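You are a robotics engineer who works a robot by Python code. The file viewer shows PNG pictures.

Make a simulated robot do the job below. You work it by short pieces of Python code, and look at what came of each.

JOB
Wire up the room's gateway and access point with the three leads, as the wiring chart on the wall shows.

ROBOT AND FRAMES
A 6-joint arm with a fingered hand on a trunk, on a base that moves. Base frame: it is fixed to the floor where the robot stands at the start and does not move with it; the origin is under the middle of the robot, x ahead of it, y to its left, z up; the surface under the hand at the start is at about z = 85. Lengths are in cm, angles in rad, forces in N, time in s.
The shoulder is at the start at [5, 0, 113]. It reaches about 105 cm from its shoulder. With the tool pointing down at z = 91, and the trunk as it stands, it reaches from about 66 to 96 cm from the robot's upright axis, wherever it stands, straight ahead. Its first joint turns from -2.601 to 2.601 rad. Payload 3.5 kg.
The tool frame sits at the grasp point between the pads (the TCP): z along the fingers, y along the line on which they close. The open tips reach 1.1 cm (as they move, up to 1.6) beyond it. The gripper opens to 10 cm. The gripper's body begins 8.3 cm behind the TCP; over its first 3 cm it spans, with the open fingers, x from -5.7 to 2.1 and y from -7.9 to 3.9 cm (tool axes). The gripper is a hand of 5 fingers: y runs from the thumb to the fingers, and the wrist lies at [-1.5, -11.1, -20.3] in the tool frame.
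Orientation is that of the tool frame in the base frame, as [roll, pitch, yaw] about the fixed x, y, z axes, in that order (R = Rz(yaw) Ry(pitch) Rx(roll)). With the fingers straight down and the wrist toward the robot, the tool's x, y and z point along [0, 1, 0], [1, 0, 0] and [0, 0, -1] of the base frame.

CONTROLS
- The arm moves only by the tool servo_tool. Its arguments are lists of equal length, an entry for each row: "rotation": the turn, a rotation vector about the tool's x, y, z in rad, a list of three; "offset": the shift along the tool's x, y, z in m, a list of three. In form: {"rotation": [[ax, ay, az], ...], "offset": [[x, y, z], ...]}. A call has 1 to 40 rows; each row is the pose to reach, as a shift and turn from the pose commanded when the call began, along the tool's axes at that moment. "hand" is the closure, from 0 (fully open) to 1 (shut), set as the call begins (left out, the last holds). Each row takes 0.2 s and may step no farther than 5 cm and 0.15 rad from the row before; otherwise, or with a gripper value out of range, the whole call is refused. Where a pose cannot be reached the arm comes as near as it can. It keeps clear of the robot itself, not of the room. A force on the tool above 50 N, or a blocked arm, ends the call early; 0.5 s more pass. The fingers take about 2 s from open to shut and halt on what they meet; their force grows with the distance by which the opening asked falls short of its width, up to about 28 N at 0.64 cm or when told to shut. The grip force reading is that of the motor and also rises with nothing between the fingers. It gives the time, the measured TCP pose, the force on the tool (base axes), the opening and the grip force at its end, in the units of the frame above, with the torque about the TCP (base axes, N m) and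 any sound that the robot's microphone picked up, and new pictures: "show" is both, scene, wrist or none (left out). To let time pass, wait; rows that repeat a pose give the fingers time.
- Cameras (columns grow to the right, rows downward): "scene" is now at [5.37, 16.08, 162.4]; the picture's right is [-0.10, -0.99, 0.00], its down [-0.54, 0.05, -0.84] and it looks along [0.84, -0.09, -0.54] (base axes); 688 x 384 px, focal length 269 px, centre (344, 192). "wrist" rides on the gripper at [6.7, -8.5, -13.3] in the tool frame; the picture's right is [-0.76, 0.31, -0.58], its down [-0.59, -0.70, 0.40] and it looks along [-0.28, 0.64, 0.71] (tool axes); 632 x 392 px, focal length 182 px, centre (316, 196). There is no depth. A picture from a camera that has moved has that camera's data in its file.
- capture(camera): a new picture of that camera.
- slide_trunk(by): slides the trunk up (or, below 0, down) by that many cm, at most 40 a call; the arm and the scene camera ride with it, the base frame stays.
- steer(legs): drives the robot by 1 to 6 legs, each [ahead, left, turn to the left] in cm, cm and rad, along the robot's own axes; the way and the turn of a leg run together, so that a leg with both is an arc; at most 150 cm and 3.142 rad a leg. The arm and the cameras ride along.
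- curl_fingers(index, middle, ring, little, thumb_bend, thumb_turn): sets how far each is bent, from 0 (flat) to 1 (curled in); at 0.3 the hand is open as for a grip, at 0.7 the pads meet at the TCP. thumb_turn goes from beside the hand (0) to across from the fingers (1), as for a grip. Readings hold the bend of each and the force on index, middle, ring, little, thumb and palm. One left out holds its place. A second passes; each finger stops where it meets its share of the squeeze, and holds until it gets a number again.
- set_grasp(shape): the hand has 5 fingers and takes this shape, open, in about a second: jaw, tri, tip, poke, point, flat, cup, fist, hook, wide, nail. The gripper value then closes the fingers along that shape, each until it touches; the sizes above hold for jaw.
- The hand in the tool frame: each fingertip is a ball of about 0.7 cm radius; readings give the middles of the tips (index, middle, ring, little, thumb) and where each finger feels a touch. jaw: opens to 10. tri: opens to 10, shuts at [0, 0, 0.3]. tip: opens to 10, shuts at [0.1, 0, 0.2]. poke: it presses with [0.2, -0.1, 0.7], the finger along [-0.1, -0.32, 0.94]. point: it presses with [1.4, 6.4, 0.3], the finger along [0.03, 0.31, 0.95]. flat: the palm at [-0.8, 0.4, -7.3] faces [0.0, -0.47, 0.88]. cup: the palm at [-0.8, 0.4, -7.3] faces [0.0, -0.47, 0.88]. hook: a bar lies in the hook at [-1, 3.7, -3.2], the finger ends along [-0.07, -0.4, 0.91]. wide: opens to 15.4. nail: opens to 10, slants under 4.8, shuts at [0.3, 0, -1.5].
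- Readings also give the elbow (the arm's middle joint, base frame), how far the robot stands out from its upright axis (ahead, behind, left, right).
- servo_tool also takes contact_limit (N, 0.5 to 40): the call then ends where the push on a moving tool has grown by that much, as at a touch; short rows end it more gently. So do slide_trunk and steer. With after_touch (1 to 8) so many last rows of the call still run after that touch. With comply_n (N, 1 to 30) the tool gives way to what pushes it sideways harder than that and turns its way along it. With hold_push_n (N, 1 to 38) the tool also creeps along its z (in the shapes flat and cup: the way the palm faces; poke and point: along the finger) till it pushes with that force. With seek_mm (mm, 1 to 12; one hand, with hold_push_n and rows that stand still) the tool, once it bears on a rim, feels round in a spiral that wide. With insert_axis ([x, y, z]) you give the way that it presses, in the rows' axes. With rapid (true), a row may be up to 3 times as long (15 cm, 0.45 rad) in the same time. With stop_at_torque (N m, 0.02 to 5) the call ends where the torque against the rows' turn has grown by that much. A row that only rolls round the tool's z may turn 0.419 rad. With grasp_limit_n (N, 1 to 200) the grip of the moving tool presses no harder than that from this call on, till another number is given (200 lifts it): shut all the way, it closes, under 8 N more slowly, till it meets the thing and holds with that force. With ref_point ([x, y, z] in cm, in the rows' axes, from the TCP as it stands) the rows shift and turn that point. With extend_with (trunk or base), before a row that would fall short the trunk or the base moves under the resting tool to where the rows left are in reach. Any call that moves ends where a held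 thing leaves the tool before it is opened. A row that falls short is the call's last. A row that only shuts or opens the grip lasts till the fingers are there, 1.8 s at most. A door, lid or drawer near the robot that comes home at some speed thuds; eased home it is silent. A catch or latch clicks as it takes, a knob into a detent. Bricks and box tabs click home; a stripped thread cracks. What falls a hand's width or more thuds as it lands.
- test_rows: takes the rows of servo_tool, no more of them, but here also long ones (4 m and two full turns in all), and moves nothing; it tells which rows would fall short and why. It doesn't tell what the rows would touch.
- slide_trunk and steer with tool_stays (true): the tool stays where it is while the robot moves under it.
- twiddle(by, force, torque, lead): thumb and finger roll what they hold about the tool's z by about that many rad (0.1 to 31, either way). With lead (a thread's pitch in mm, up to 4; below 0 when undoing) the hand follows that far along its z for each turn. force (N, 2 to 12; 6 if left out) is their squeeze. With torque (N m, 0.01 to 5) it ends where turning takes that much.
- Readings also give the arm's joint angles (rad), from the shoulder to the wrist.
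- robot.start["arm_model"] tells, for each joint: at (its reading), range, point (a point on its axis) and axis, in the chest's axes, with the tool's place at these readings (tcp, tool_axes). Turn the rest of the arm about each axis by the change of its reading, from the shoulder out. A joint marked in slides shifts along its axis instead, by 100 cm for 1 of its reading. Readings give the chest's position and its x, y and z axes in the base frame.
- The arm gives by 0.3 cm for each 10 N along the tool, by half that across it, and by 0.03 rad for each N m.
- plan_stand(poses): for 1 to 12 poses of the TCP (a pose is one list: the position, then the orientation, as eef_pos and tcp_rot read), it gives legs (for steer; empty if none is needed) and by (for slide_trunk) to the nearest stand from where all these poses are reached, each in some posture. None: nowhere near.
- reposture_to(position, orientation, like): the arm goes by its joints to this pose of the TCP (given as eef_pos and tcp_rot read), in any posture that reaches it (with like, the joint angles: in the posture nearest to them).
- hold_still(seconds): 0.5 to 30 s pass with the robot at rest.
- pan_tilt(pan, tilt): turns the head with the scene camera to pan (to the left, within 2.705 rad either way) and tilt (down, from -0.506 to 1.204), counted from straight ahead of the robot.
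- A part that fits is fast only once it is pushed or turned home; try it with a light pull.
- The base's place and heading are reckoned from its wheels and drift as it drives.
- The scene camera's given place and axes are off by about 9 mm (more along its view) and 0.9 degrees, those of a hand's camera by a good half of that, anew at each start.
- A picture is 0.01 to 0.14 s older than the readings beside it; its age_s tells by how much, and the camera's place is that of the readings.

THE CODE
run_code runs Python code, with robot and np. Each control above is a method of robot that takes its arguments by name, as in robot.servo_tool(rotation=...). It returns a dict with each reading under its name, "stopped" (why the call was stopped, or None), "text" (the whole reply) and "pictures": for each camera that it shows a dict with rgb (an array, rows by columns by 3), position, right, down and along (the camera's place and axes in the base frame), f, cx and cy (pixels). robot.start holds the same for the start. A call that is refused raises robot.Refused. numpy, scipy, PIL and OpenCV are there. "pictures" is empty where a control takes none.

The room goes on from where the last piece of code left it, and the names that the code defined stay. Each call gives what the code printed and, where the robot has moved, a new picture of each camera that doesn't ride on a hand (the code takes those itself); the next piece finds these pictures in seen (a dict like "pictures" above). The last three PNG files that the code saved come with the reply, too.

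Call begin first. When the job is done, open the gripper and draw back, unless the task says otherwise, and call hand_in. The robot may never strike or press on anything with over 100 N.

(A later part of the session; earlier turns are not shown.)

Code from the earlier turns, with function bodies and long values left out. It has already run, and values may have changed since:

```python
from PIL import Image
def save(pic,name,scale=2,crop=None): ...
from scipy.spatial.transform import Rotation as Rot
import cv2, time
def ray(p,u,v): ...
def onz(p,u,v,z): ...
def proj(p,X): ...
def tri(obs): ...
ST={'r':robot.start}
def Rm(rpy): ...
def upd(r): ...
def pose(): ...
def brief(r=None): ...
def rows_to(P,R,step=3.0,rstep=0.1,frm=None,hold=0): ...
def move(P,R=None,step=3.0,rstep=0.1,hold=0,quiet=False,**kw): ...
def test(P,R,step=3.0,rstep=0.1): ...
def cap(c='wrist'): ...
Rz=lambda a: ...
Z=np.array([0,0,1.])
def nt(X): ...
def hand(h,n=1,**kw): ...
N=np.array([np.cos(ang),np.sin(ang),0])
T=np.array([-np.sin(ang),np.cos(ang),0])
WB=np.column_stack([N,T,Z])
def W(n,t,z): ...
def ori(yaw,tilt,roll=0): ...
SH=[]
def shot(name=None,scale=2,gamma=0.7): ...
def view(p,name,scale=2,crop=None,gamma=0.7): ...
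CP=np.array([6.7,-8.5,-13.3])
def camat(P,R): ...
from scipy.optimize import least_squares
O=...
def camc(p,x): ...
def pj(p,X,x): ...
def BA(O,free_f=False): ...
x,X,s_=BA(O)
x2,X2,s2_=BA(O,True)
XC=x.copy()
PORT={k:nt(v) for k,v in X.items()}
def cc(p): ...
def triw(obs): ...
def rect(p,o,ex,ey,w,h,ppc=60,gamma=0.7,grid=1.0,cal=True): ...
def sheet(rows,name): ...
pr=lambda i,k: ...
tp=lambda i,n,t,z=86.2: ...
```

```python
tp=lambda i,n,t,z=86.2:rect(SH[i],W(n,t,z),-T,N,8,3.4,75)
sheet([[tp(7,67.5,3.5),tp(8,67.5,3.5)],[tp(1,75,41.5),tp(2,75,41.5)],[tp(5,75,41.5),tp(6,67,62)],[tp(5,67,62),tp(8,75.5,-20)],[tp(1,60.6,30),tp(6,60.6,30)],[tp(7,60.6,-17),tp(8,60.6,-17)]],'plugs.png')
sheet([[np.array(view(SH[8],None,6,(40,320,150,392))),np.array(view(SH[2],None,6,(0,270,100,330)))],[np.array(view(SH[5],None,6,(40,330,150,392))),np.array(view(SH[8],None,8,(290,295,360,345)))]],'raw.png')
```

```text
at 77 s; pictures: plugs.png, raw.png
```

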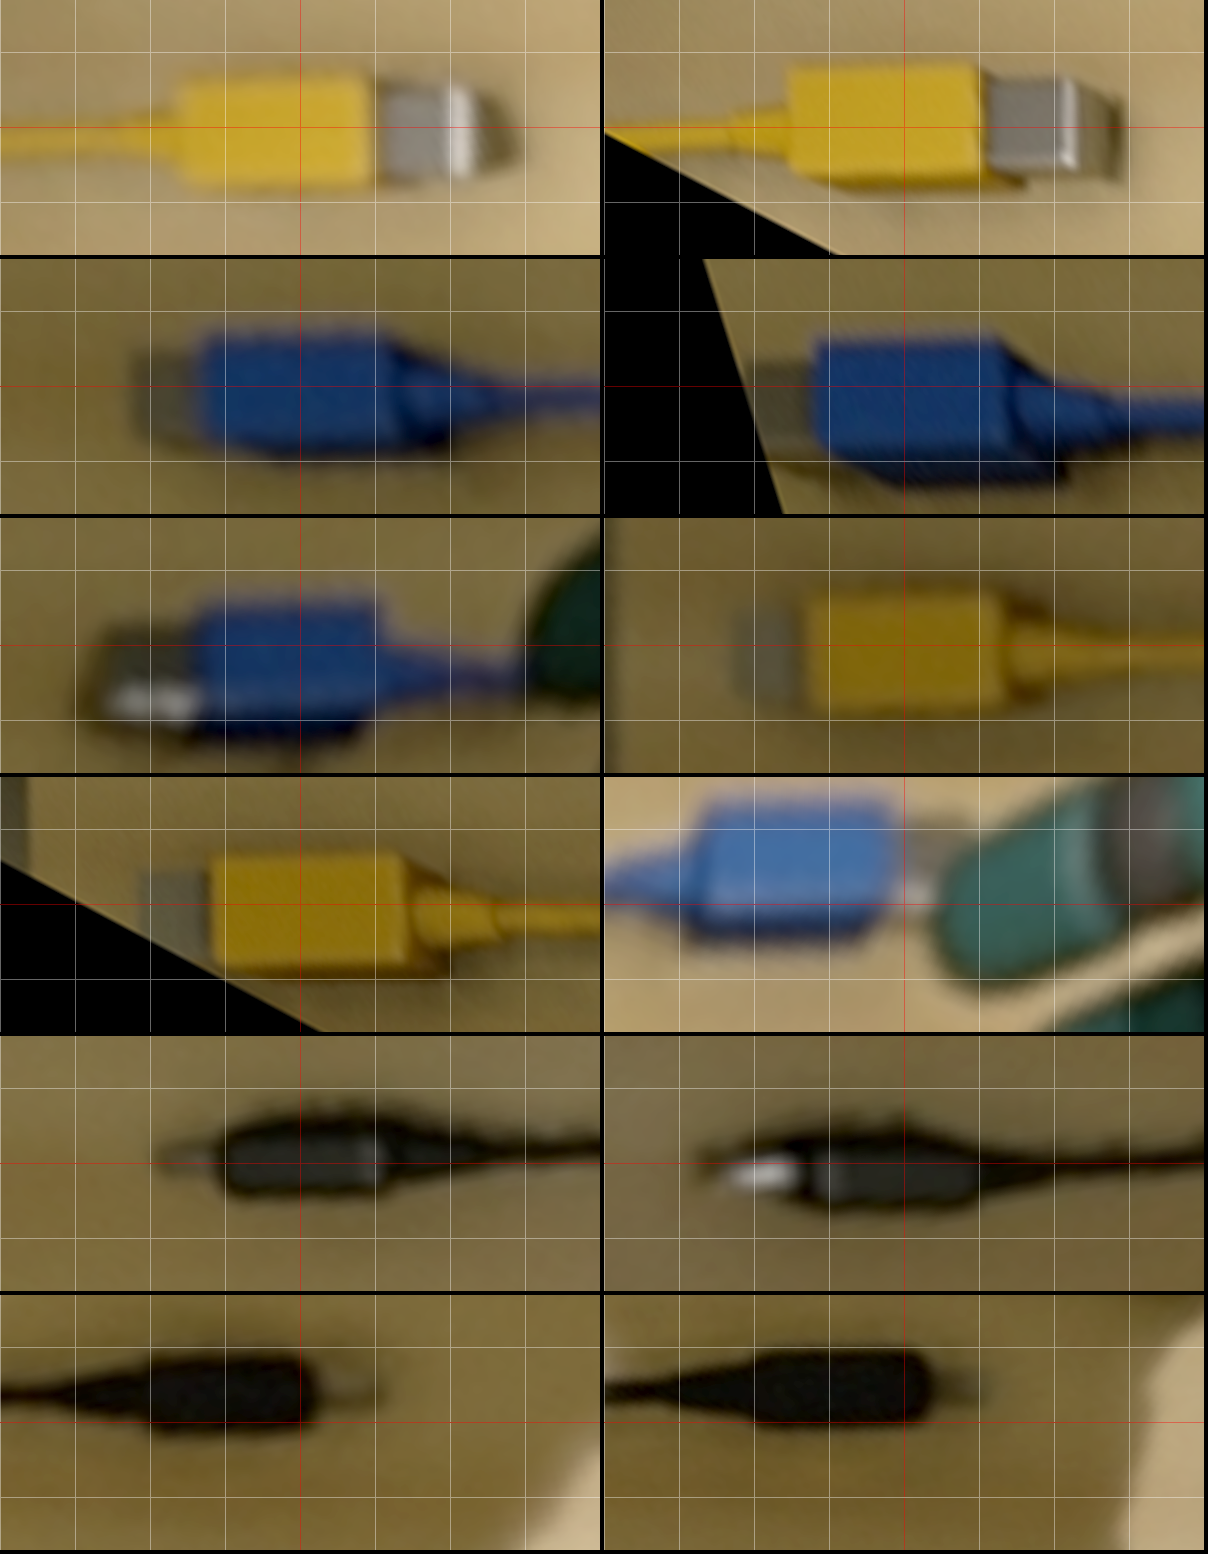

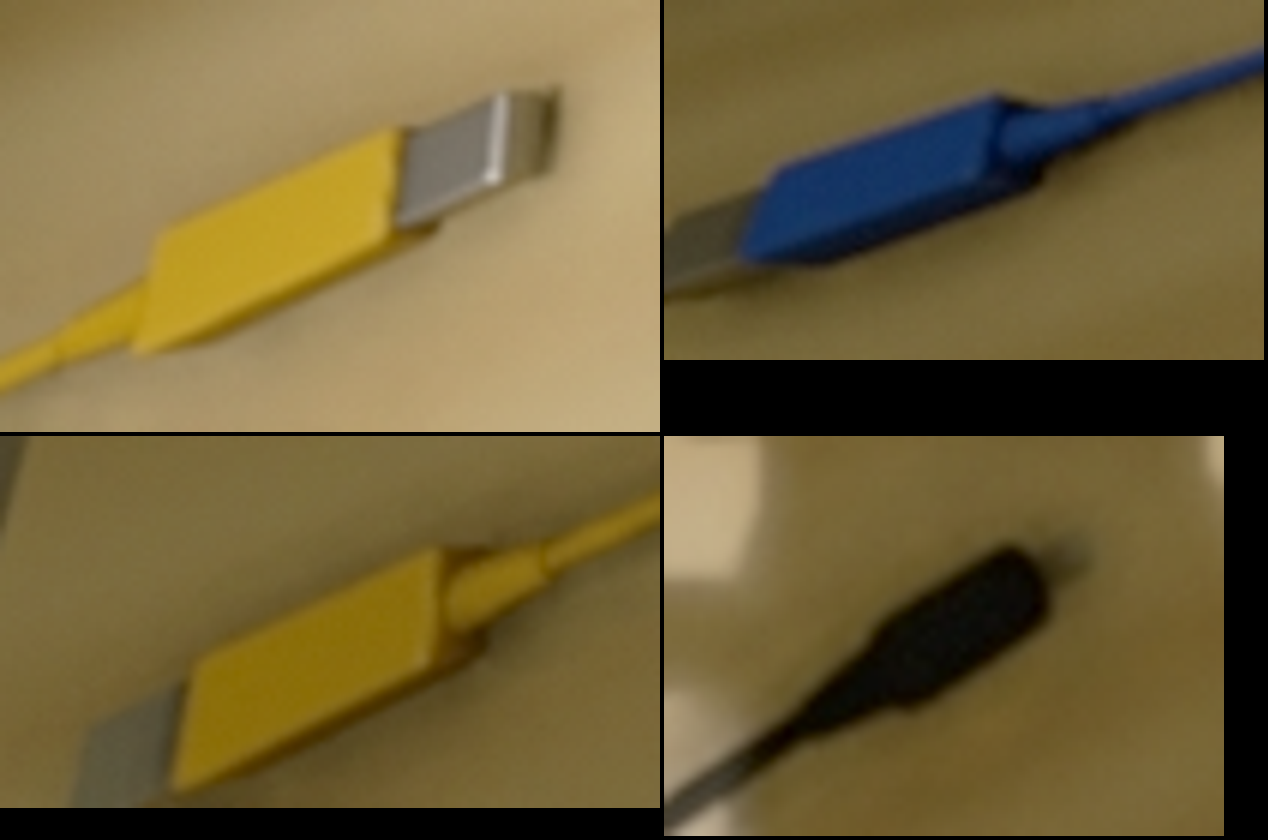

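```python
PIN=np.array([0.03,-0.04,0.3])
def goto(P,R,tol=0.05,it=3,**kw):
    r=move(P,R,quiet=True,**kw)
    for k in range(it):
        if r['stopped']: break
        P0,R0=pose(); e=np.linalg.norm(P-P0); er=Rot.from_matrix(R0.T@R).magnitude()
        if e<tol and er<0.005: break
        kw2={k:v for k,v in kw.items() if k=='contact_limit'}
        r=move(P,R,quiet=True,**kw2)
    st(); return r
def pinch():
    P,R=pose(); f=np.array(ST['r']['fingertips']); return nt(P+R@((f[0]+f[4])/2))
def st(r=None):
    r=r or ST['r']; P,R=pose(); Rw=WB.T@R
    print('t %.1f'%r['t'],'tcp',nt(P),'pinch',pinch(),'yaw %.1f tilt %.1f roll %.1f'%(np.degrees(np.arctan2(Rw[0,1],-Rw[1,1])),np.degrees(np.arctan2(Rw[2,0],-Rw[2,2])),np.degrees(np.arcsin(Rw[2,1]))),'F',nt(np.array(r['wrist_force'])),'open',r['opening'],'ff',r['finger forces'],'stop',r['stopped'],[ (k,r[k]) for k in r if 'sound' in k or 'heard' in k])
def gp(n,t,z,R,**kw): return goto(W(n,t,z)-R@PIN,R,**kw)
def mp(n,t,z,R,**kw):
    r=move(W(n,t,z)-R@PIN,R,quiet=True,**kw); st(); return r
upd(robot.set_grasp(shape='tip')); hand(0.68,2)
Ra=ori(90,10)
mp(66,-5,97,ori(50,25)); mp(67.5,3.8,95,Ra); gp(67.5,3.8,89,Ra)
i=shot('a.png'); print(i,ST['r']['fingertips'],ST['r']['joint angles'])
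sheet([[rect(SH[i],W(67.5,3.8,86.2),-T,N,10,6,80)]],'b.png')
```

```text
t 82.6 tcp [65.77 -5.05 97.18] pinch [65.83 -4.92 96.88] yaw 50.1 tilt 25.0 roll -0.1 F [-0.6  -0.42  0.  ] open 3.43 ff [0.1, 0.1, 0.0, 0.0, 0.0, 0.0] stop None []
t 84.7 tcp [67.73  3.74 95.21] pinch [67.7   3.8  94.89] yaw 90.0 tilt 10.1 roll -0.1 F [-0.54  0.66  0.  ] open 3.43 ff [0.1, 0.1, 0.0, 0.0, 0.0, 0.0] stop None []
t 86.5 tcp [67.54  3.74 89.31] pinch [67.51  3.8  88.98] yaw 89.9 tilt 10.0 roll 0.1 F [-0.47 -0.8  -0.3 ] open 3.43 ff [0.0, 0.1, 0.1, 0.0, 0.1, 0.1] stop None []
10 [[0.05, 2.28, 0.4], [-0.84, -1.2, -3.16], [-2.39, -1.58, -4.12], [-3.31, -1.45, -4.96], [-0.05, -2.34, 0.26]] [0.374, 1.508, 0.0, 0.152, 0.435, -0.981, -0.466]
at 87 s; pictures: scene, a.png, b.png
```

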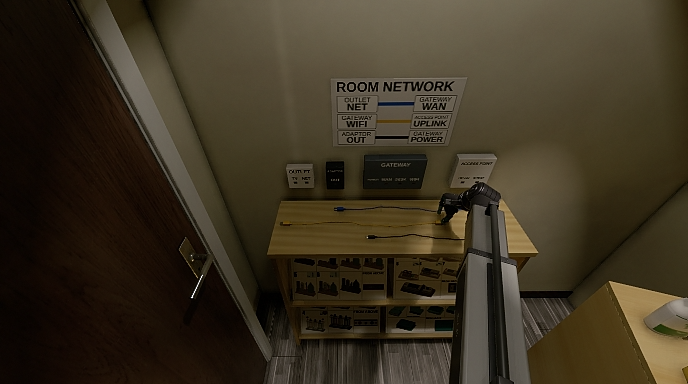

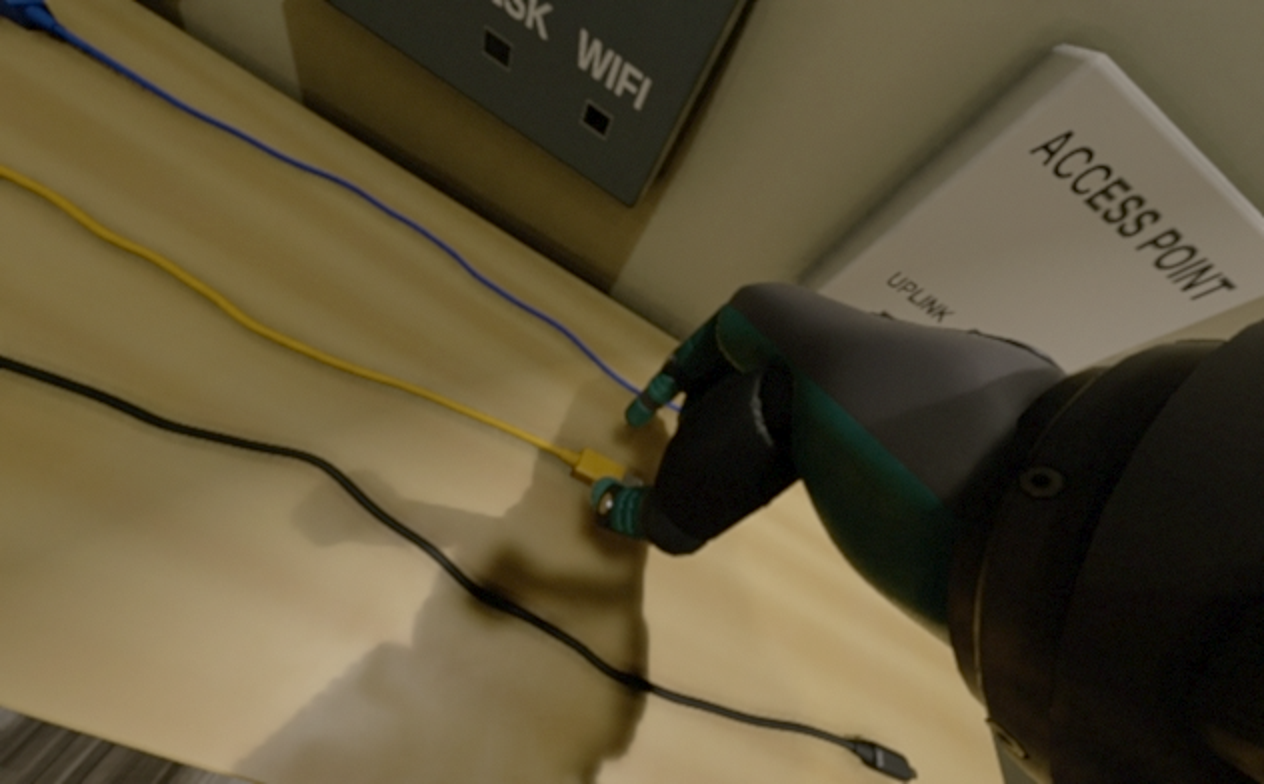

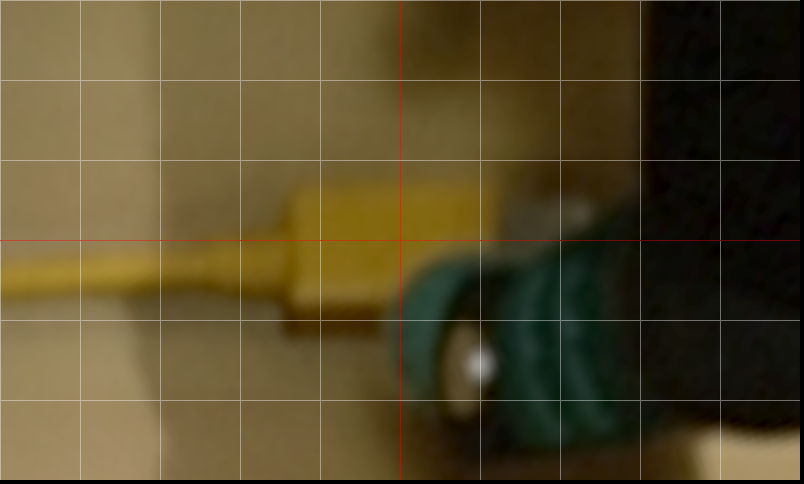

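```python
gp(67.45,3.85,86.6,Ra)
r=mp(67.45,3.85,85.2,Ra,step=0.1,contact_limit=2.5)
print(r['text'])
i=shot('a.png'); print(i); st()
```

```text
t 89.3 tcp [67.47  3.85 87.05] pinch [67.44  3.91 86.72] yaw 90.0 tilt 9.5 roll -0.4 F [0.6  0.42 0.7 ] open 3.43 ff [0.0, 0.0, 0.0, 0.1, 0.1, 0.1] stop None []
t 91.9 pos [64.9, -18.4, 86.21] rot [-3.133, -0.173, 1.238] F [0.8, -0.4, 2.2] T [-0.02, 0.03, -0.03] open 3.37 grip 0.0 ff [0.1, 0.0, 0.0, 0.0, 1.3, 0.1] q [0.374, 1.461, 0.0, 0.155, 0.443, -0.944, -0.487] stopped stopped in row 10: the force on the tool changed by as much as was asked; the commanded pose now lies on the row's line, as far along as the tool got
t 91.9 tcp [67.35  3.76 86.21] pinch [67.34  3.86 85.86] yaw 90.0 tilt 9.9 roll -0.5 F [ 0.89 -0.12  2.2 ] open 3.37 ff [0.1, 0.0, 0.0, 0.0, 1.3, 0.1] stop stopped in row 10: the force on the tool changed by as much as was asked; the commanded pose now lies on the row's line, as far along as the tool got []
t: 91.9
eef_pos: [64.9, -18.4, 86.21]
tcp_rot: [-3.133, -0.173, 1.238]
wrist_force: [0.8, -0.4, 2.2]
wrist_torque: [-0.02, 0.03, -0.03]
opening: 3.37
grip_force: 0.0
shape: tip
bend: [0.56, 0.91, 0.94, 0.96, 0.58, 1.0]
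finger forces: [0.1, 0.0, 0.0, 0.0, 1.3, 0.1]
fingertips: [[0.05, 2.28, 0.4], [-0.84, -1.2, -3.16], [-2.39, -1.58, -4.12], [-3.31, -1.45, -4.96], [0.04, -2.3, 0.32]]
touch: [-, -, -, -, [-0.62, -2.39, 1.21]]
joint angles: [0.374, 1.461, 0.0, 0.155, 0.443, -0.944, -0.487]
elbow: [45.41, -13.14, 106.97]
joints allow a turn about the tool's z of: [2.618, -1.92]
trunk travel left (down, up): [-62.5, 8.5]
robot x, y, heading: [0.63, 22.8, -0.337]
stands out: [78.8, 33.6, 31.0, 31.0]
chest position: [0.45, 23.11, 112.94]
chest axes: [[0.9441, -0.3297, 0.0006], [0.3297, 0.9441, -0.0002], [-0.0005, 0.0004, 1.0]]
head pan, tilt: [-0.002, 0.698]
stopped in row 10: the force on the tool changed by as much as was asked; the commanded pose now lies on the row's line, as far along as the tool got
11
t 92.4 tcp [67.36  3.76 86.2 ] pinch [67.32  3.88 85.88] yaw 90.0 tilt 9.9 roll -0.5 F [1.13 0.71 2.2 ] open 3.42 ff [0.0, 0.0, 0.0, 0.0, 1.1, 0.0] stop None []
at 92 s; pictures: scene, a.png
```

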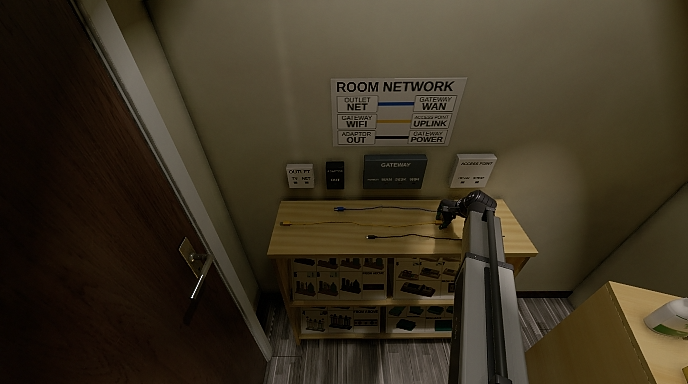

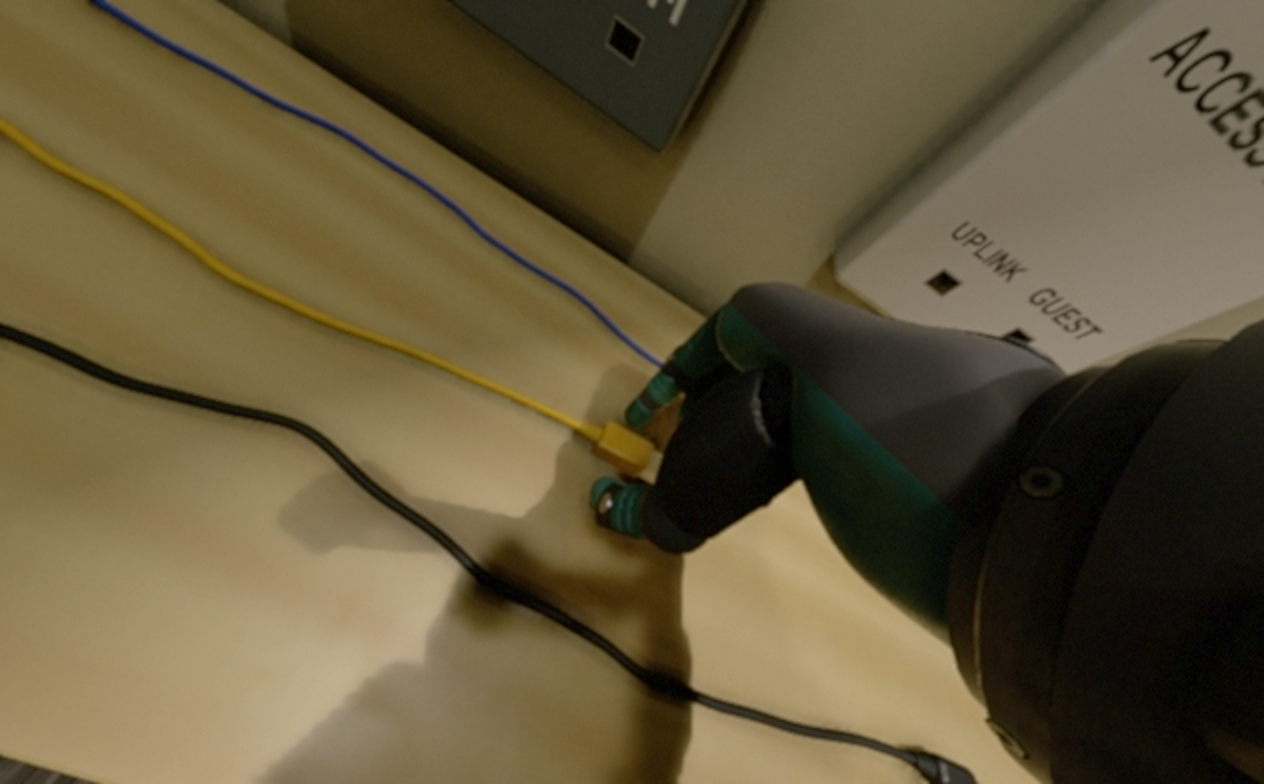

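```python
r=hand(1.0,1,grasp_limit_n=15); r=hand(1.0,3)
st(); print(r['fingertips'],r['touch'],r['grip_force'],r['bend'])
i=shot(); print(i)
zoom=lambda i,s=6,c=(250,170,390,290):np.array(view(SH[i],None,s,c,0.6))
sheet([[zoom(i-1,5),zoom(i,5)]],'a.png')
```

```text
t 95.1 tcp [67.36  3.76 86.21] pinch [67.48  3.84 85.93] yaw 90.0 tilt 9.9 roll -0.5 F [-0.39  0.82  1.2 ] open 0.97 ff [7.1, 0.1, 0.0, 0.1, 8.4, 0.1] stop None []
[[0.06, 1.36, 0.31], [-0.77, -1.62, -4.81], [-2.27, -1.95, -5.42], [-3.19, -1.72, -6.34], [0.0, -1.13, 0.27]] [[0.06, 0.9, 0.28], None, None, None, [-0.16, -0.78, 0.44]] 6.9 [0.65, 1.0, 1.0, 1.0, 0.67, 1.0]
12
at 96 s; pictures: scene, a.png
```

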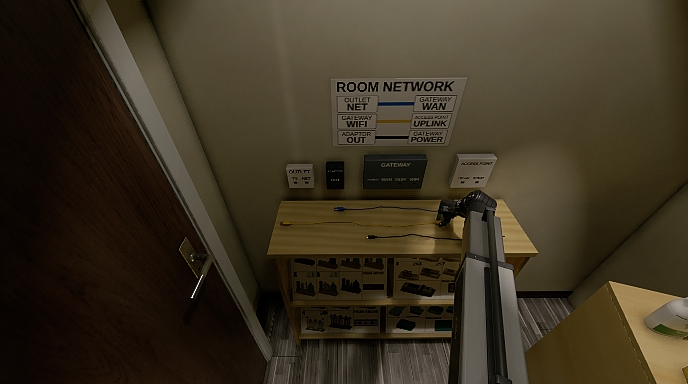

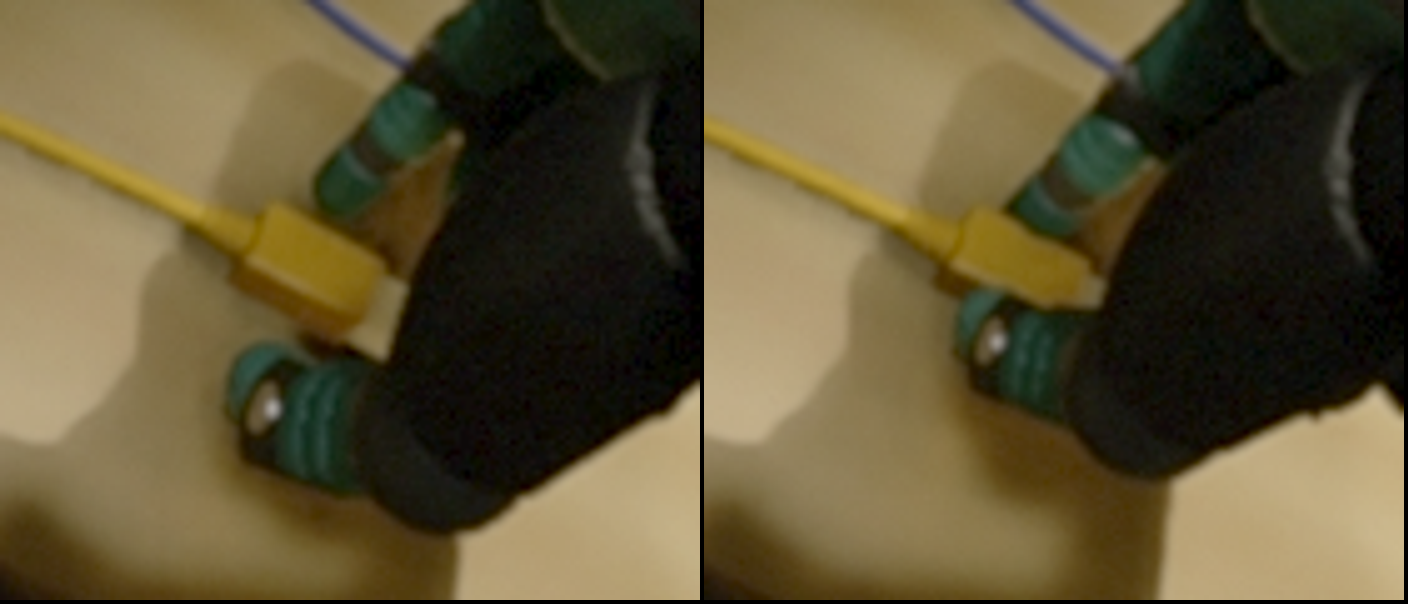

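```python
mp(67.35,3.85,88,Ra,step=0.8)
i=shot('b.png'); r=ST['r']; print(r['fingertips'],r['touch'],r['grip_force'],r['opening'])
sheet([[zoom(i-1,5),zoom(i,5)],[rect(SH[11],W(67.5,3.8,86.2),-T,N,8,5,80),rect(SH[12],W(67.5,3.8,86.2),-T,N,8,5,80)]],'a.png')
```

```text
t 96.5 tcp [67.58  3.76 88.35] pinch [67.7   3.84 88.07] yaw 89.9 tilt 9.9 roll 0.2 F [-0.7   0.18  0.9 ] open 0.96 ff [6.8, 0.0, 0.0, 0.1, 6.7, 0.0] stop None []
[[0.06, 1.36, 0.31], [-0.77, -1.6, -4.93], [-2.29, -1.97, -5.51], [-3.19, -1.72, -6.34], [0.0, -1.13, 0.27]] [[0.07, 0.92, 0.29], None, None, None, [0.02, -0.62, 0.39]] 7.0 0.96
at 97 s; pictures: scene, b.png, a.png
```

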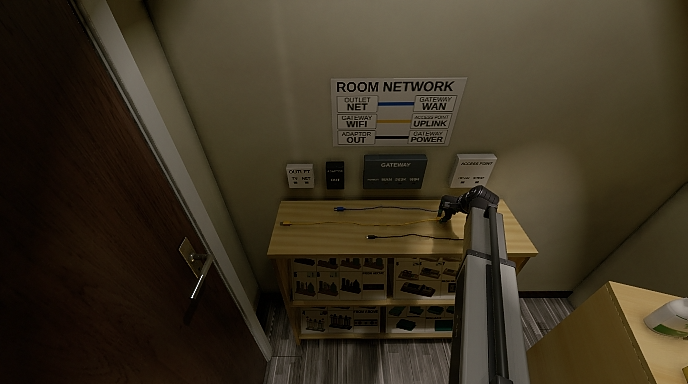

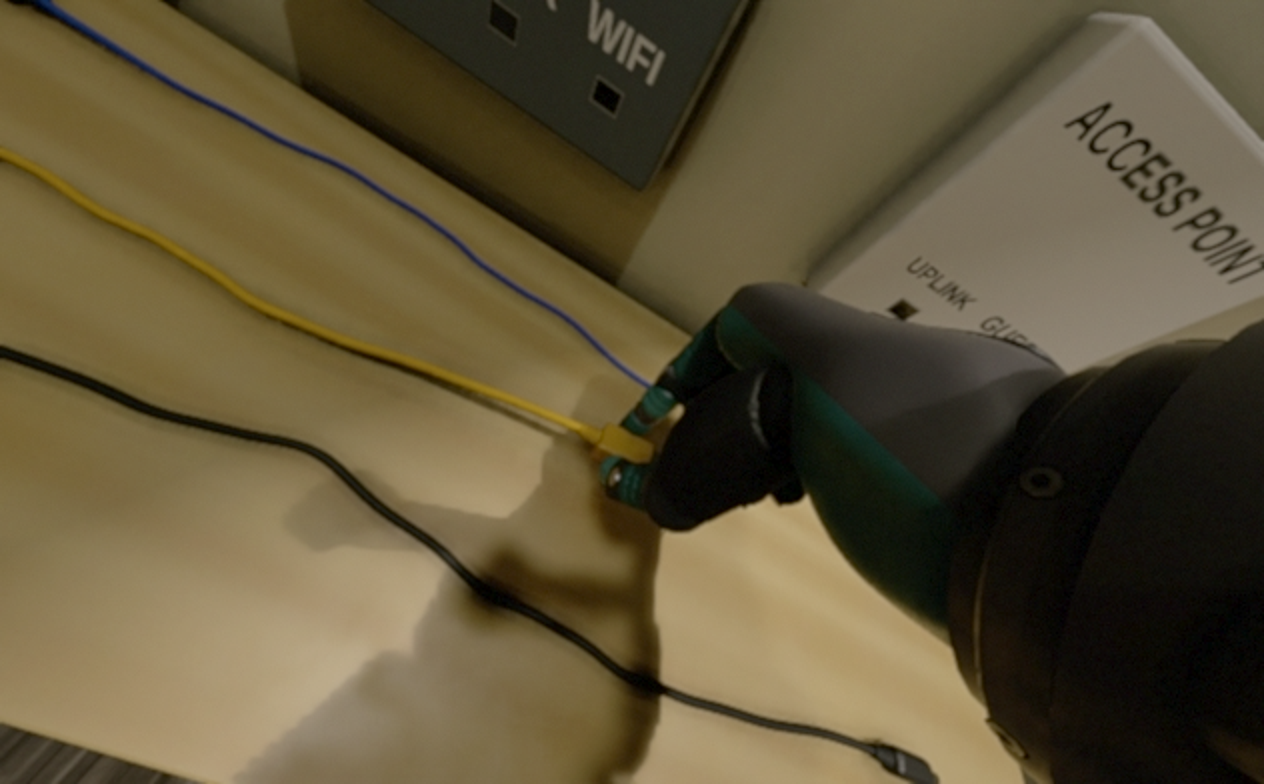

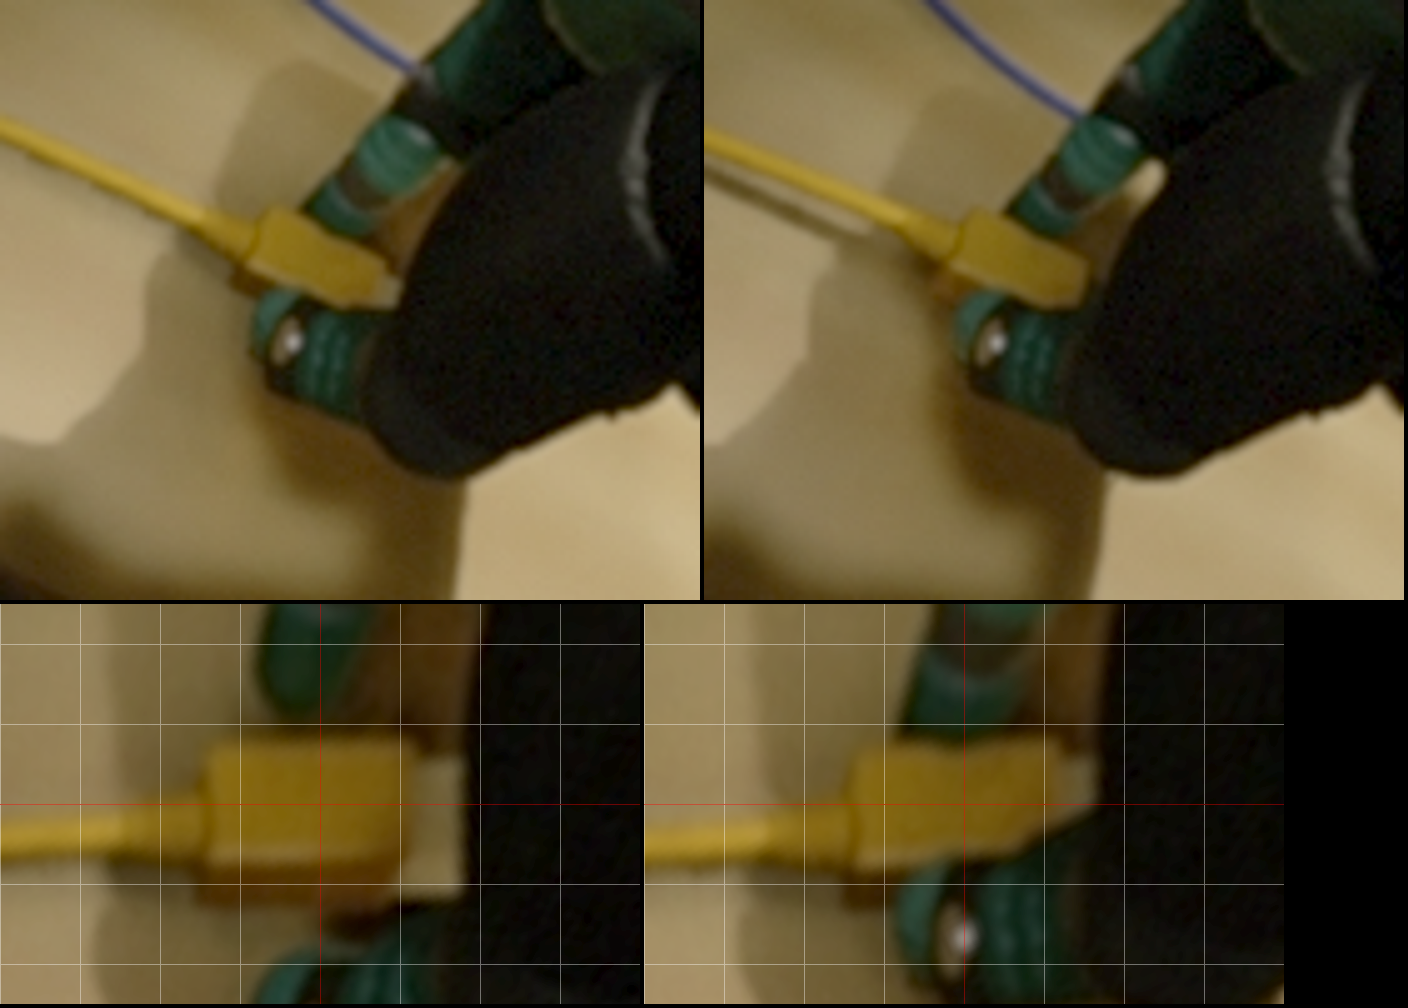

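```python
Rb=ori(90,0)
mp(67.5,-2,92,Ra,step=1.5); mp(67.5,-12,96,Rb,step=1.5)
i=shot('b.png'); r=ST['r']; print(r['fingertips'],r['touch'],r['grip_force'],r['opening'])
def scv(name='s.png',crop=(255,145,555,275),scale=4):
    s=cap('scene'); view(s,name,scale,crop,0.7); return s
s3=scv()
sheet([[zoom(13,5),zoom(i,5)]],'a.png')
```

```text
t 98.5 tcp [67.44 -2.13 92.06] pinch [67.55 -2.05 91.78] yaw 90.0 tilt 10.3 roll 0.3 F [-0.22 -0.29  0.6 ] open 0.96 ff [6.8, 0.0, 0.1, 0.0, 6.8, 0.1] stop None []
t 100.4 tcp [ 67.51 -11.97  96.45] pinch [ 67.62 -11.94  96.16] yaw 90.0 tilt 0.3 roll 0.3 F [-0.07  0.19 -0.8 ] open 0.96 ff [6.8, 0.0, 0.1, 0.0, 6.8, 0.0] stop None []
[[0.06, 1.36, 0.31], [-0.77, -1.6, -4.93], [-2.29, -1.97, -5.51], [-3.19, -1.72, -6.34], [0.0, -1.13, 0.27]] [[0.03, 0.89, 0.27], None, None, None, [0.15, -0.62, 0.24]] 7.0 0.96
at 101 s; pictures: scene, b.png, s.png, a.png
```

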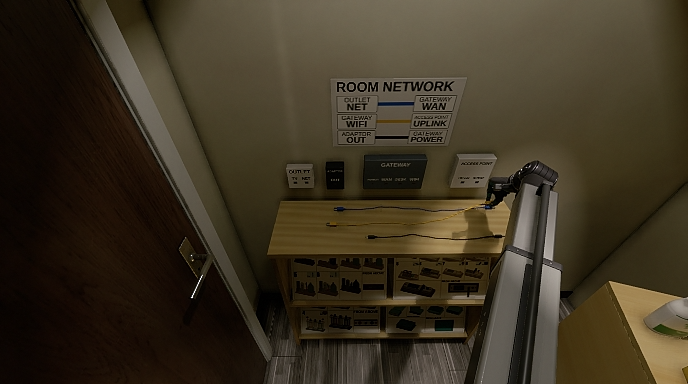

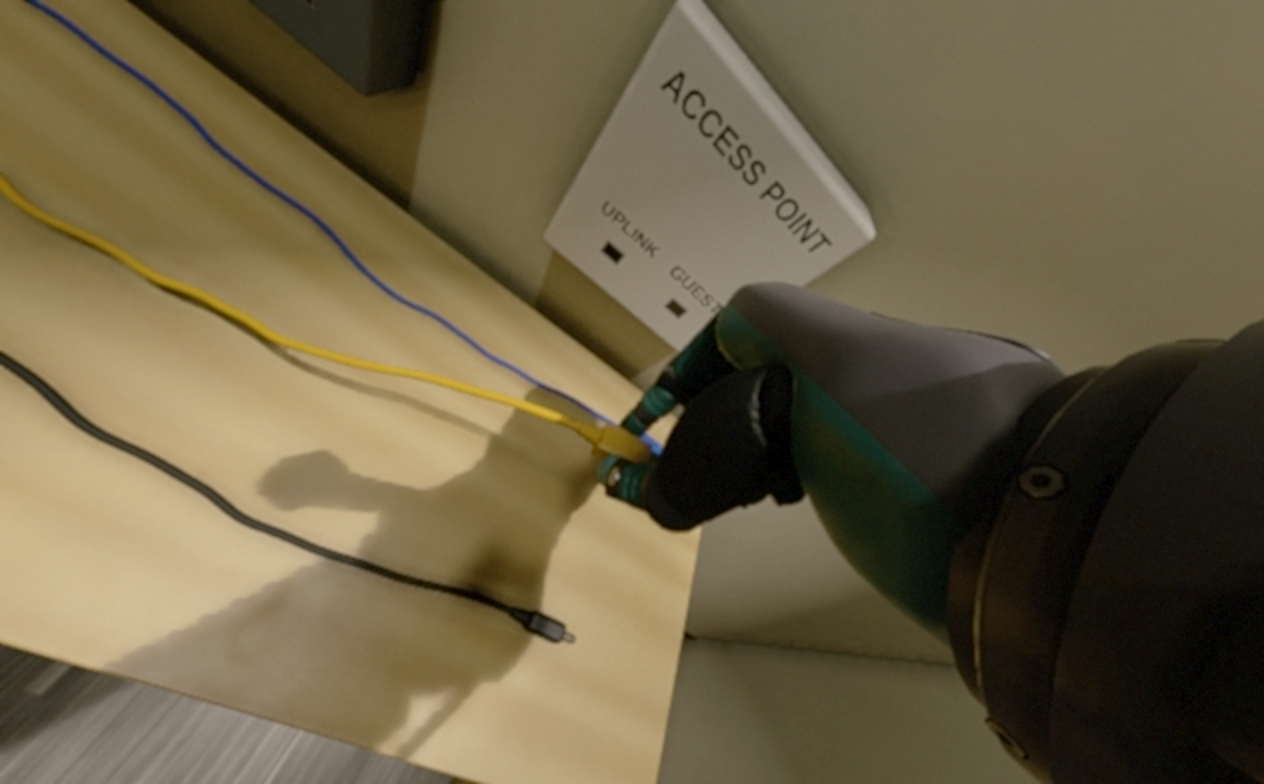

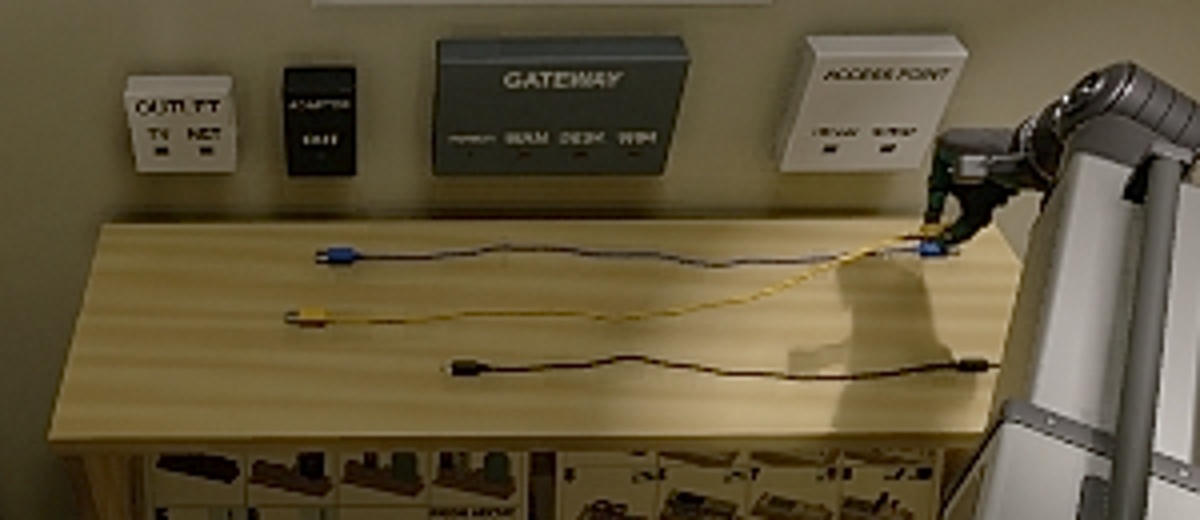

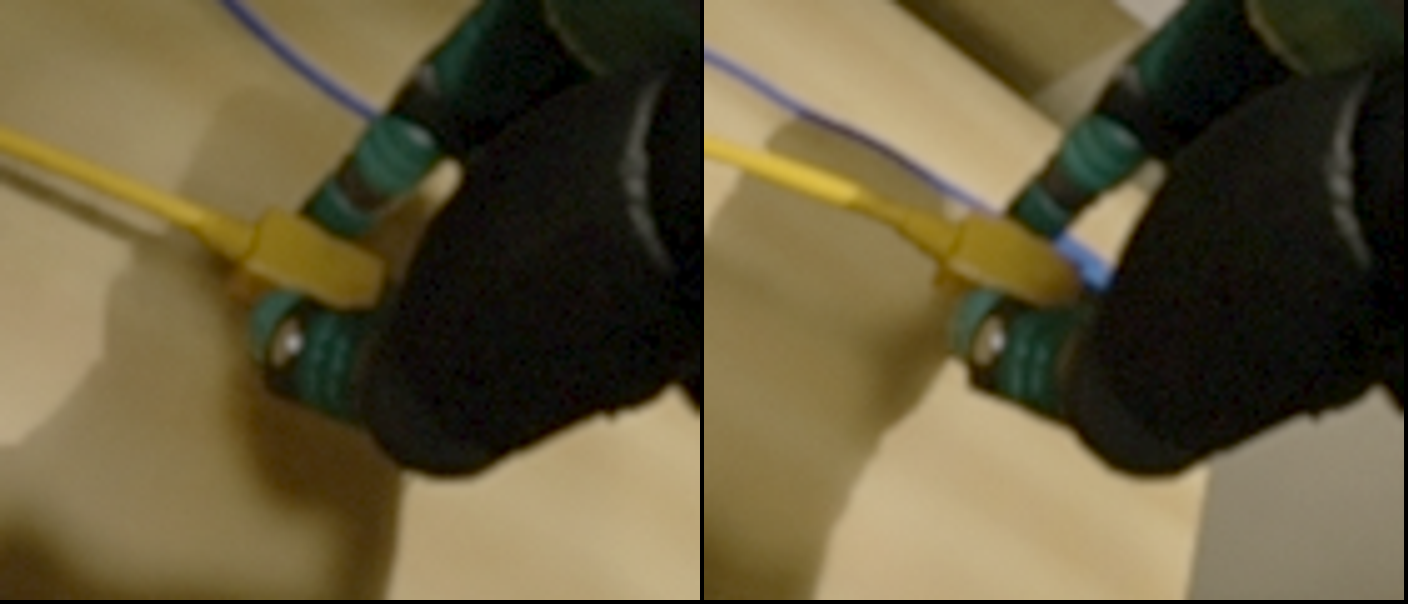

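```python
AM=robot.start['arm_model']
def fk(q):
    P=np.array(AM['tcp'],float);R=np.array(AM['tool_axes'],float).T
    for j in range(6,-1,-1):
        a=np.array(AM['axis'][j]);dq=q[j]-AM['at'][j]
        if not a.any(): continue
        if AM['slides'][j]: P=P+a*dq*100
        else:
            Q=Rot.from_rotvec(a/np.linalg.norm(a)*dq).as_matrix();c=np.array(AM['point'][j]);P=c+Q@(P-c);R=Q@R
    r=ST['r'];C=np.array(r['chest axes']).T
    return np.array(r['chest position'])+C@P,C@R
def ik(P,R,q0=None):
    q0=np.array(ST['r']['joint angles'] if q0 is None else q0,float)
    idx=[0,1,3,4,5,6]
    def f(v):
        q=q0.copy();q[idx]=v;P1,R1=fk(q);return np.r_[P1-P,30*Rot.from_matrix(R1.T@R).as_rotvec()]
    s=least_squares(f,q0[idx]);q=q0.copy();q[idx]=s.x
    ok=all(AM['range'][j][0]<=q[j]<=AM['range'][j][1] for j in idx)
    return q,ok
print(fk(ST['r']['joint angles'])[0],pose()[0])
for n,t in ((68,-17),(60,8),(70,8)):
    q=None
    for yaw in (60,30,0,-20,-40,-50,-60,-70,-80,-90):
        R=ori(yaw,25);P=W(n,t,86.1)-R@PIN;q,ok=ik(P,R,q)
        if yaw<=0: print(n,t,yaw,q,ok,'wrist',nt(P+R@[-1.5,-11.1,-20.3]),'cam',nt(P+R@CP))
for k in ('NET','OUT','POWER','WAN','WIFI','UPLINK'):
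    R=ori(0,25);P=W(*(PORT[k]-[1.5,0,0]));print(k,PORT[k],ik(P,R,[0,1.5,0,.1,-.8,-.9,2]))
for yaw,tl in ((120,0),(130,0),(135,-10),(135,-20)):
    R=ori(yaw,tl);P=W(69,-16,86.1)-R@PIN;print(yaw,tl,ik(P,R))
```

```text
[ 60.01 -33.57  96.42] [ 59.93 -33.29  96.43]
68 -17 0 [ 0.43  1.44  0.    0.19 -0.56 -0.86  1.53] True wrist [ 57.91  -5.94 104.12] cam [ 68.3   -8.54 101.24]
68 -17 -20 [ 0.37  1.44  0.    0.22 -0.72 -1.12  1.92] True wrist [ 62.3   -3.16 104.12] cam [ 71.17  -9.15 101.24]
68 -17 -40 [ 0.33  1.45  0.    0.26 -0.77 -1.38  2.21] True wrist [ 67.38  -2.04 104.12] cam [ 73.67 -10.71 101.24]
68 -17 -50 [ 0.32  1.45  0.    0.28 -0.76 -1.51  2.34] True wrist [ 69.99  -2.16 104.12] cam [ 74.67 -11.79 101.24]
68 -17 -60 [ 0.31  1.46  0.    0.31 -0.74 -1.64  2.47] True wrist [ 72.53  -2.73 104.12] cam [ 75.48 -13.03 101.24]
68 -17 -70 [ 0.32  1.46  0.    0.34 -0.71 -1.75  2.59] False wrist [ 74.94  -3.73 104.12] cam [ 76.05 -14.39 101.24]
68 -17 -80 [ 0.32  1.47  0.    0.36 -0.66 -1.86  2.72] False wrist [ 77.14  -5.14 104.12] cam [ 76.38 -15.82 101.24]
68 -17 -90 [ 0.34  1.47  0.    0.39 -0.6  -1.96  2.86] False wrist [ 79.06  -6.91 104.12] cam [ 76.46 -17.3  101.24]
60 8 0 [ 0.05  1.4   0.    0.05 -0.73 -1.06  1.92] True wrist [ 49.91  19.06 104.12] cam [ 60.3   16.46 101.24]
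60 8 -20 [-0.    1.41  0.    0.09 -0.77 -1.35  2.22] True wrist [ 54.3   21.84 104.12] cam [ 63.17  15.85 101.24]
60 8 -40 [-0.02  1.43  0.    0.14 -0.74 -1.61  2.48] True wrist [ 59.38  22.96 104.12] cam [ 65.67  14.29 101.24]
60 8 -50 [-0.02  1.43  0.    0.17 -0.71 -1.72  2.6 ] True wrist [ 61.99  22.84 104.12] cam [ 66.67  13.21 101.24]
60 8 -60 [-0.01  1.44  0.    0.19 -0.66 -1.83  2.73] True wrist [ 64.53  22.27 104.12] cam [ 67.48  11.97 101.24]
60 8 -70 [ 0.    1.44  0.    0.22 -0.6  -1.93  2.86] True wrist [ 66.94  21.27 104.12] cam [ 68.05  10.61 101.24]
60 8 -80 [ 0.02  1.45  0.    0.24 -0.52 -2.01  3.  ] False wrist [ 69.14  19.86 104.12] cam [ 68.38   9.18 101.24]
60 8 -90 [ 0.05  1.45  0.    0.26 -0.44 -2.09  3.15] False wrist [ 71.06  18.09 104.12] cam [ 68.46   7.7  101.24]
70 8 0 [ 0.04  1.43  0.    0.15 -0.72 -1.09  1.91] True wrist [ 59.91  19.06 104.12] cam [ 70.3   16.46 101.24]
70 8 -20 [-0.    1.44  0.    0.19 -0.77 -1.36  2.2 ] True wrist [ 64.3   21.84 104.12] cam [ 73.17  15.85 101.24]
70 8 -40 [-0.02  1.45  0.    0.24 -0.74 -1.62  2.46] True wrist [ 69.38  22.96 104.12] cam [ 75.67  14.29 101.24]
70 8 -50 [-0.02  1.45  0.    0.27 -0.71 -1.74  2.59] True wrist [ 71.99  22.84 104.12] cam [ 76.67  13.21 101.24]
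70 8 -60 [-0.01  1.46  0.    0.29 -0.66 -1.84  2.72] True wrist [ 74.53  22.27 104.12] cam [ 77.48  11.97 101.24]
70 8 -70 [ 0.    1.46  0.    0.31 -0.6  -1.94  2.85] True wrist [ 76.94  21.27 104.12] cam [ 78.05  10.61 101.24]
70 8 -80 [ 0.02  1.46  0.    0.34 -0.53 -2.03  2.99] False wrist [ 79.14  19.86 104.12] cam [ 78.38   9.18 101.24]
70 8 -90 [ 0.04  1.46  0.    0.36 -0.44 -2.1   3.15] False wrist [ 81.06  18.09 104.12] cam [ 78.46   7.7  101.24]
NET [79.25 54.72 95.88] (array([-0.57,  1.58,  0.  ,  0.35, -0.76, -1.61,  2.26]), False)
OUT [78.36 43.4  95.88] (array([-0.45,  1.58,  0.  ,  0.28, -0.76, -1.53,  2.17]), True)
POWER [78.57 28.93 95.88] (array([-0.26,  1.58,  0.  ,  0.24, -0.74, -1.4 ,  2.04]), True)
WAN [78.64 23.6  95.89] (array([-0.19,  1.58,  0.  ,  0.22, -0.73, -1.35,  1.98]), True)
WIFI [78.68 12.99 95.93] (array([-0.04,  1.58,  0.  ,  0.21, -0.7 , -1.26,  1.86]), True)
UPLINK [79.41 -6.26 95.99] (array([ 0.23,  1.58,  0.  ,  0.24, -0.61, -1.09,  1.63]), True)
120 0 (array([ 0.62,  1.49,  0.  ,  0.29,  0.61, -1.25, -1.27]), True)
130 0 (array([ 0.62,  1.49,  0.  ,  0.31,  0.64, -1.36, -1.42]), True)
135 -10 (array([ 0.62,  1.49,  0.  ,  0.28,  0.64, -1.27, -1.59]), True)
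135 -20 (array([ 0.61,  1.48,  0.  ,  0.25,  0.65, -1.11, -1.71]), True)
at 101 s; pictures: none, as the robot has not moved
```

```python
Rc=ori(125,10)
print(ik(W(69.5,-14,86.1),Rc))
mp(67.5,-16,92,ori(95,5),step=1.5); mp(69.5,-14,87.2,Rc,step=1.5)
mp(69.5,-14,85.3,Rc,step=0.1,contact_limit=2.5)
i=shot()
hand(0.66,3)
i2=shot()
P,R=pose(); move(P+[0,0,6],R,step=1.5,quiet=True); st()
i3=shot('b.png')
sheet([[zoom(i,5),zoom(i2,5)],[rect(SH[i3],W(69.5,-14,86.2),-T,N,14,8,80)]],'a.png')
s3=scv()
```

```text
(array([ 0.61,  1.48,  0.  ,  0.32,  0.67, -1.43, -1.25]), True)
t 102.3 tcp [ 67.57 -16.17  92.23] pinch [ 67.68 -16.11  91.94] yaw 94.9 tilt 4.7 roll -0.4 F [0.15 0.48 0.1 ] open 0.96 ff [6.7, 0.1, 0.1, 0.0, 6.9, 0.0] stop None []
t 104.0 tcp [ 69.61 -13.88  87.52] pinch [ 69.65 -13.75  87.24] yaw 125.1 tilt 10.0 roll 0.3 F [-0.48  0.15  0.7 ] open 0.96 ff [6.7, 0.1, 0.0, 0.1, 6.8, 0.0] stop None []
t 107.9 pos [61.17, -35.97, 86.19] rot [-3.141, -0.173, 1.851] F [-0.2, -0.3, 0.6] T [-0.03, -0.03, 0.03] open 0.87 grip 10.7 ff [11.0, 0.1, 0.0, 0.0, 12.3, 0.1] q [0.614, 1.484, 0.0, 0.326, 0.667, -1.431, -1.25] stopped stopped in row 17: the force on the tool changed by as much as was asked; the commanded pose now lies on the row's line, as far along as the tool got
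t 107.9 tcp [ 69.55 -14.07  86.19] pinch [ 69.6  -13.94  85.91] yaw 125.1 tilt 9.9 roll -0.0 F [-0.09 -0.35  0.6 ] open 0.87 ff [11.0, 0.1, 0.0, 0.0, 12.3, 0.1] stop stopped in row 17: the force on the tool changed by as much as was asked; the commanded pose now lies on the row's line, as far along as the tool got []
t 112.8 tcp [ 69.62 -14.07  92.19] pinch [ 69.6  -14.14  91.87] yaw 125.1 tilt 9.9 roll -0.0 F [-0.2   0.57 -0.4 ] open 3.77 ff [0.0, 0.0, 0.0, 0.0, 0.1, 0.0] stop None []
at 113 s; pictures: scene, b.png, a.png, s.png
```

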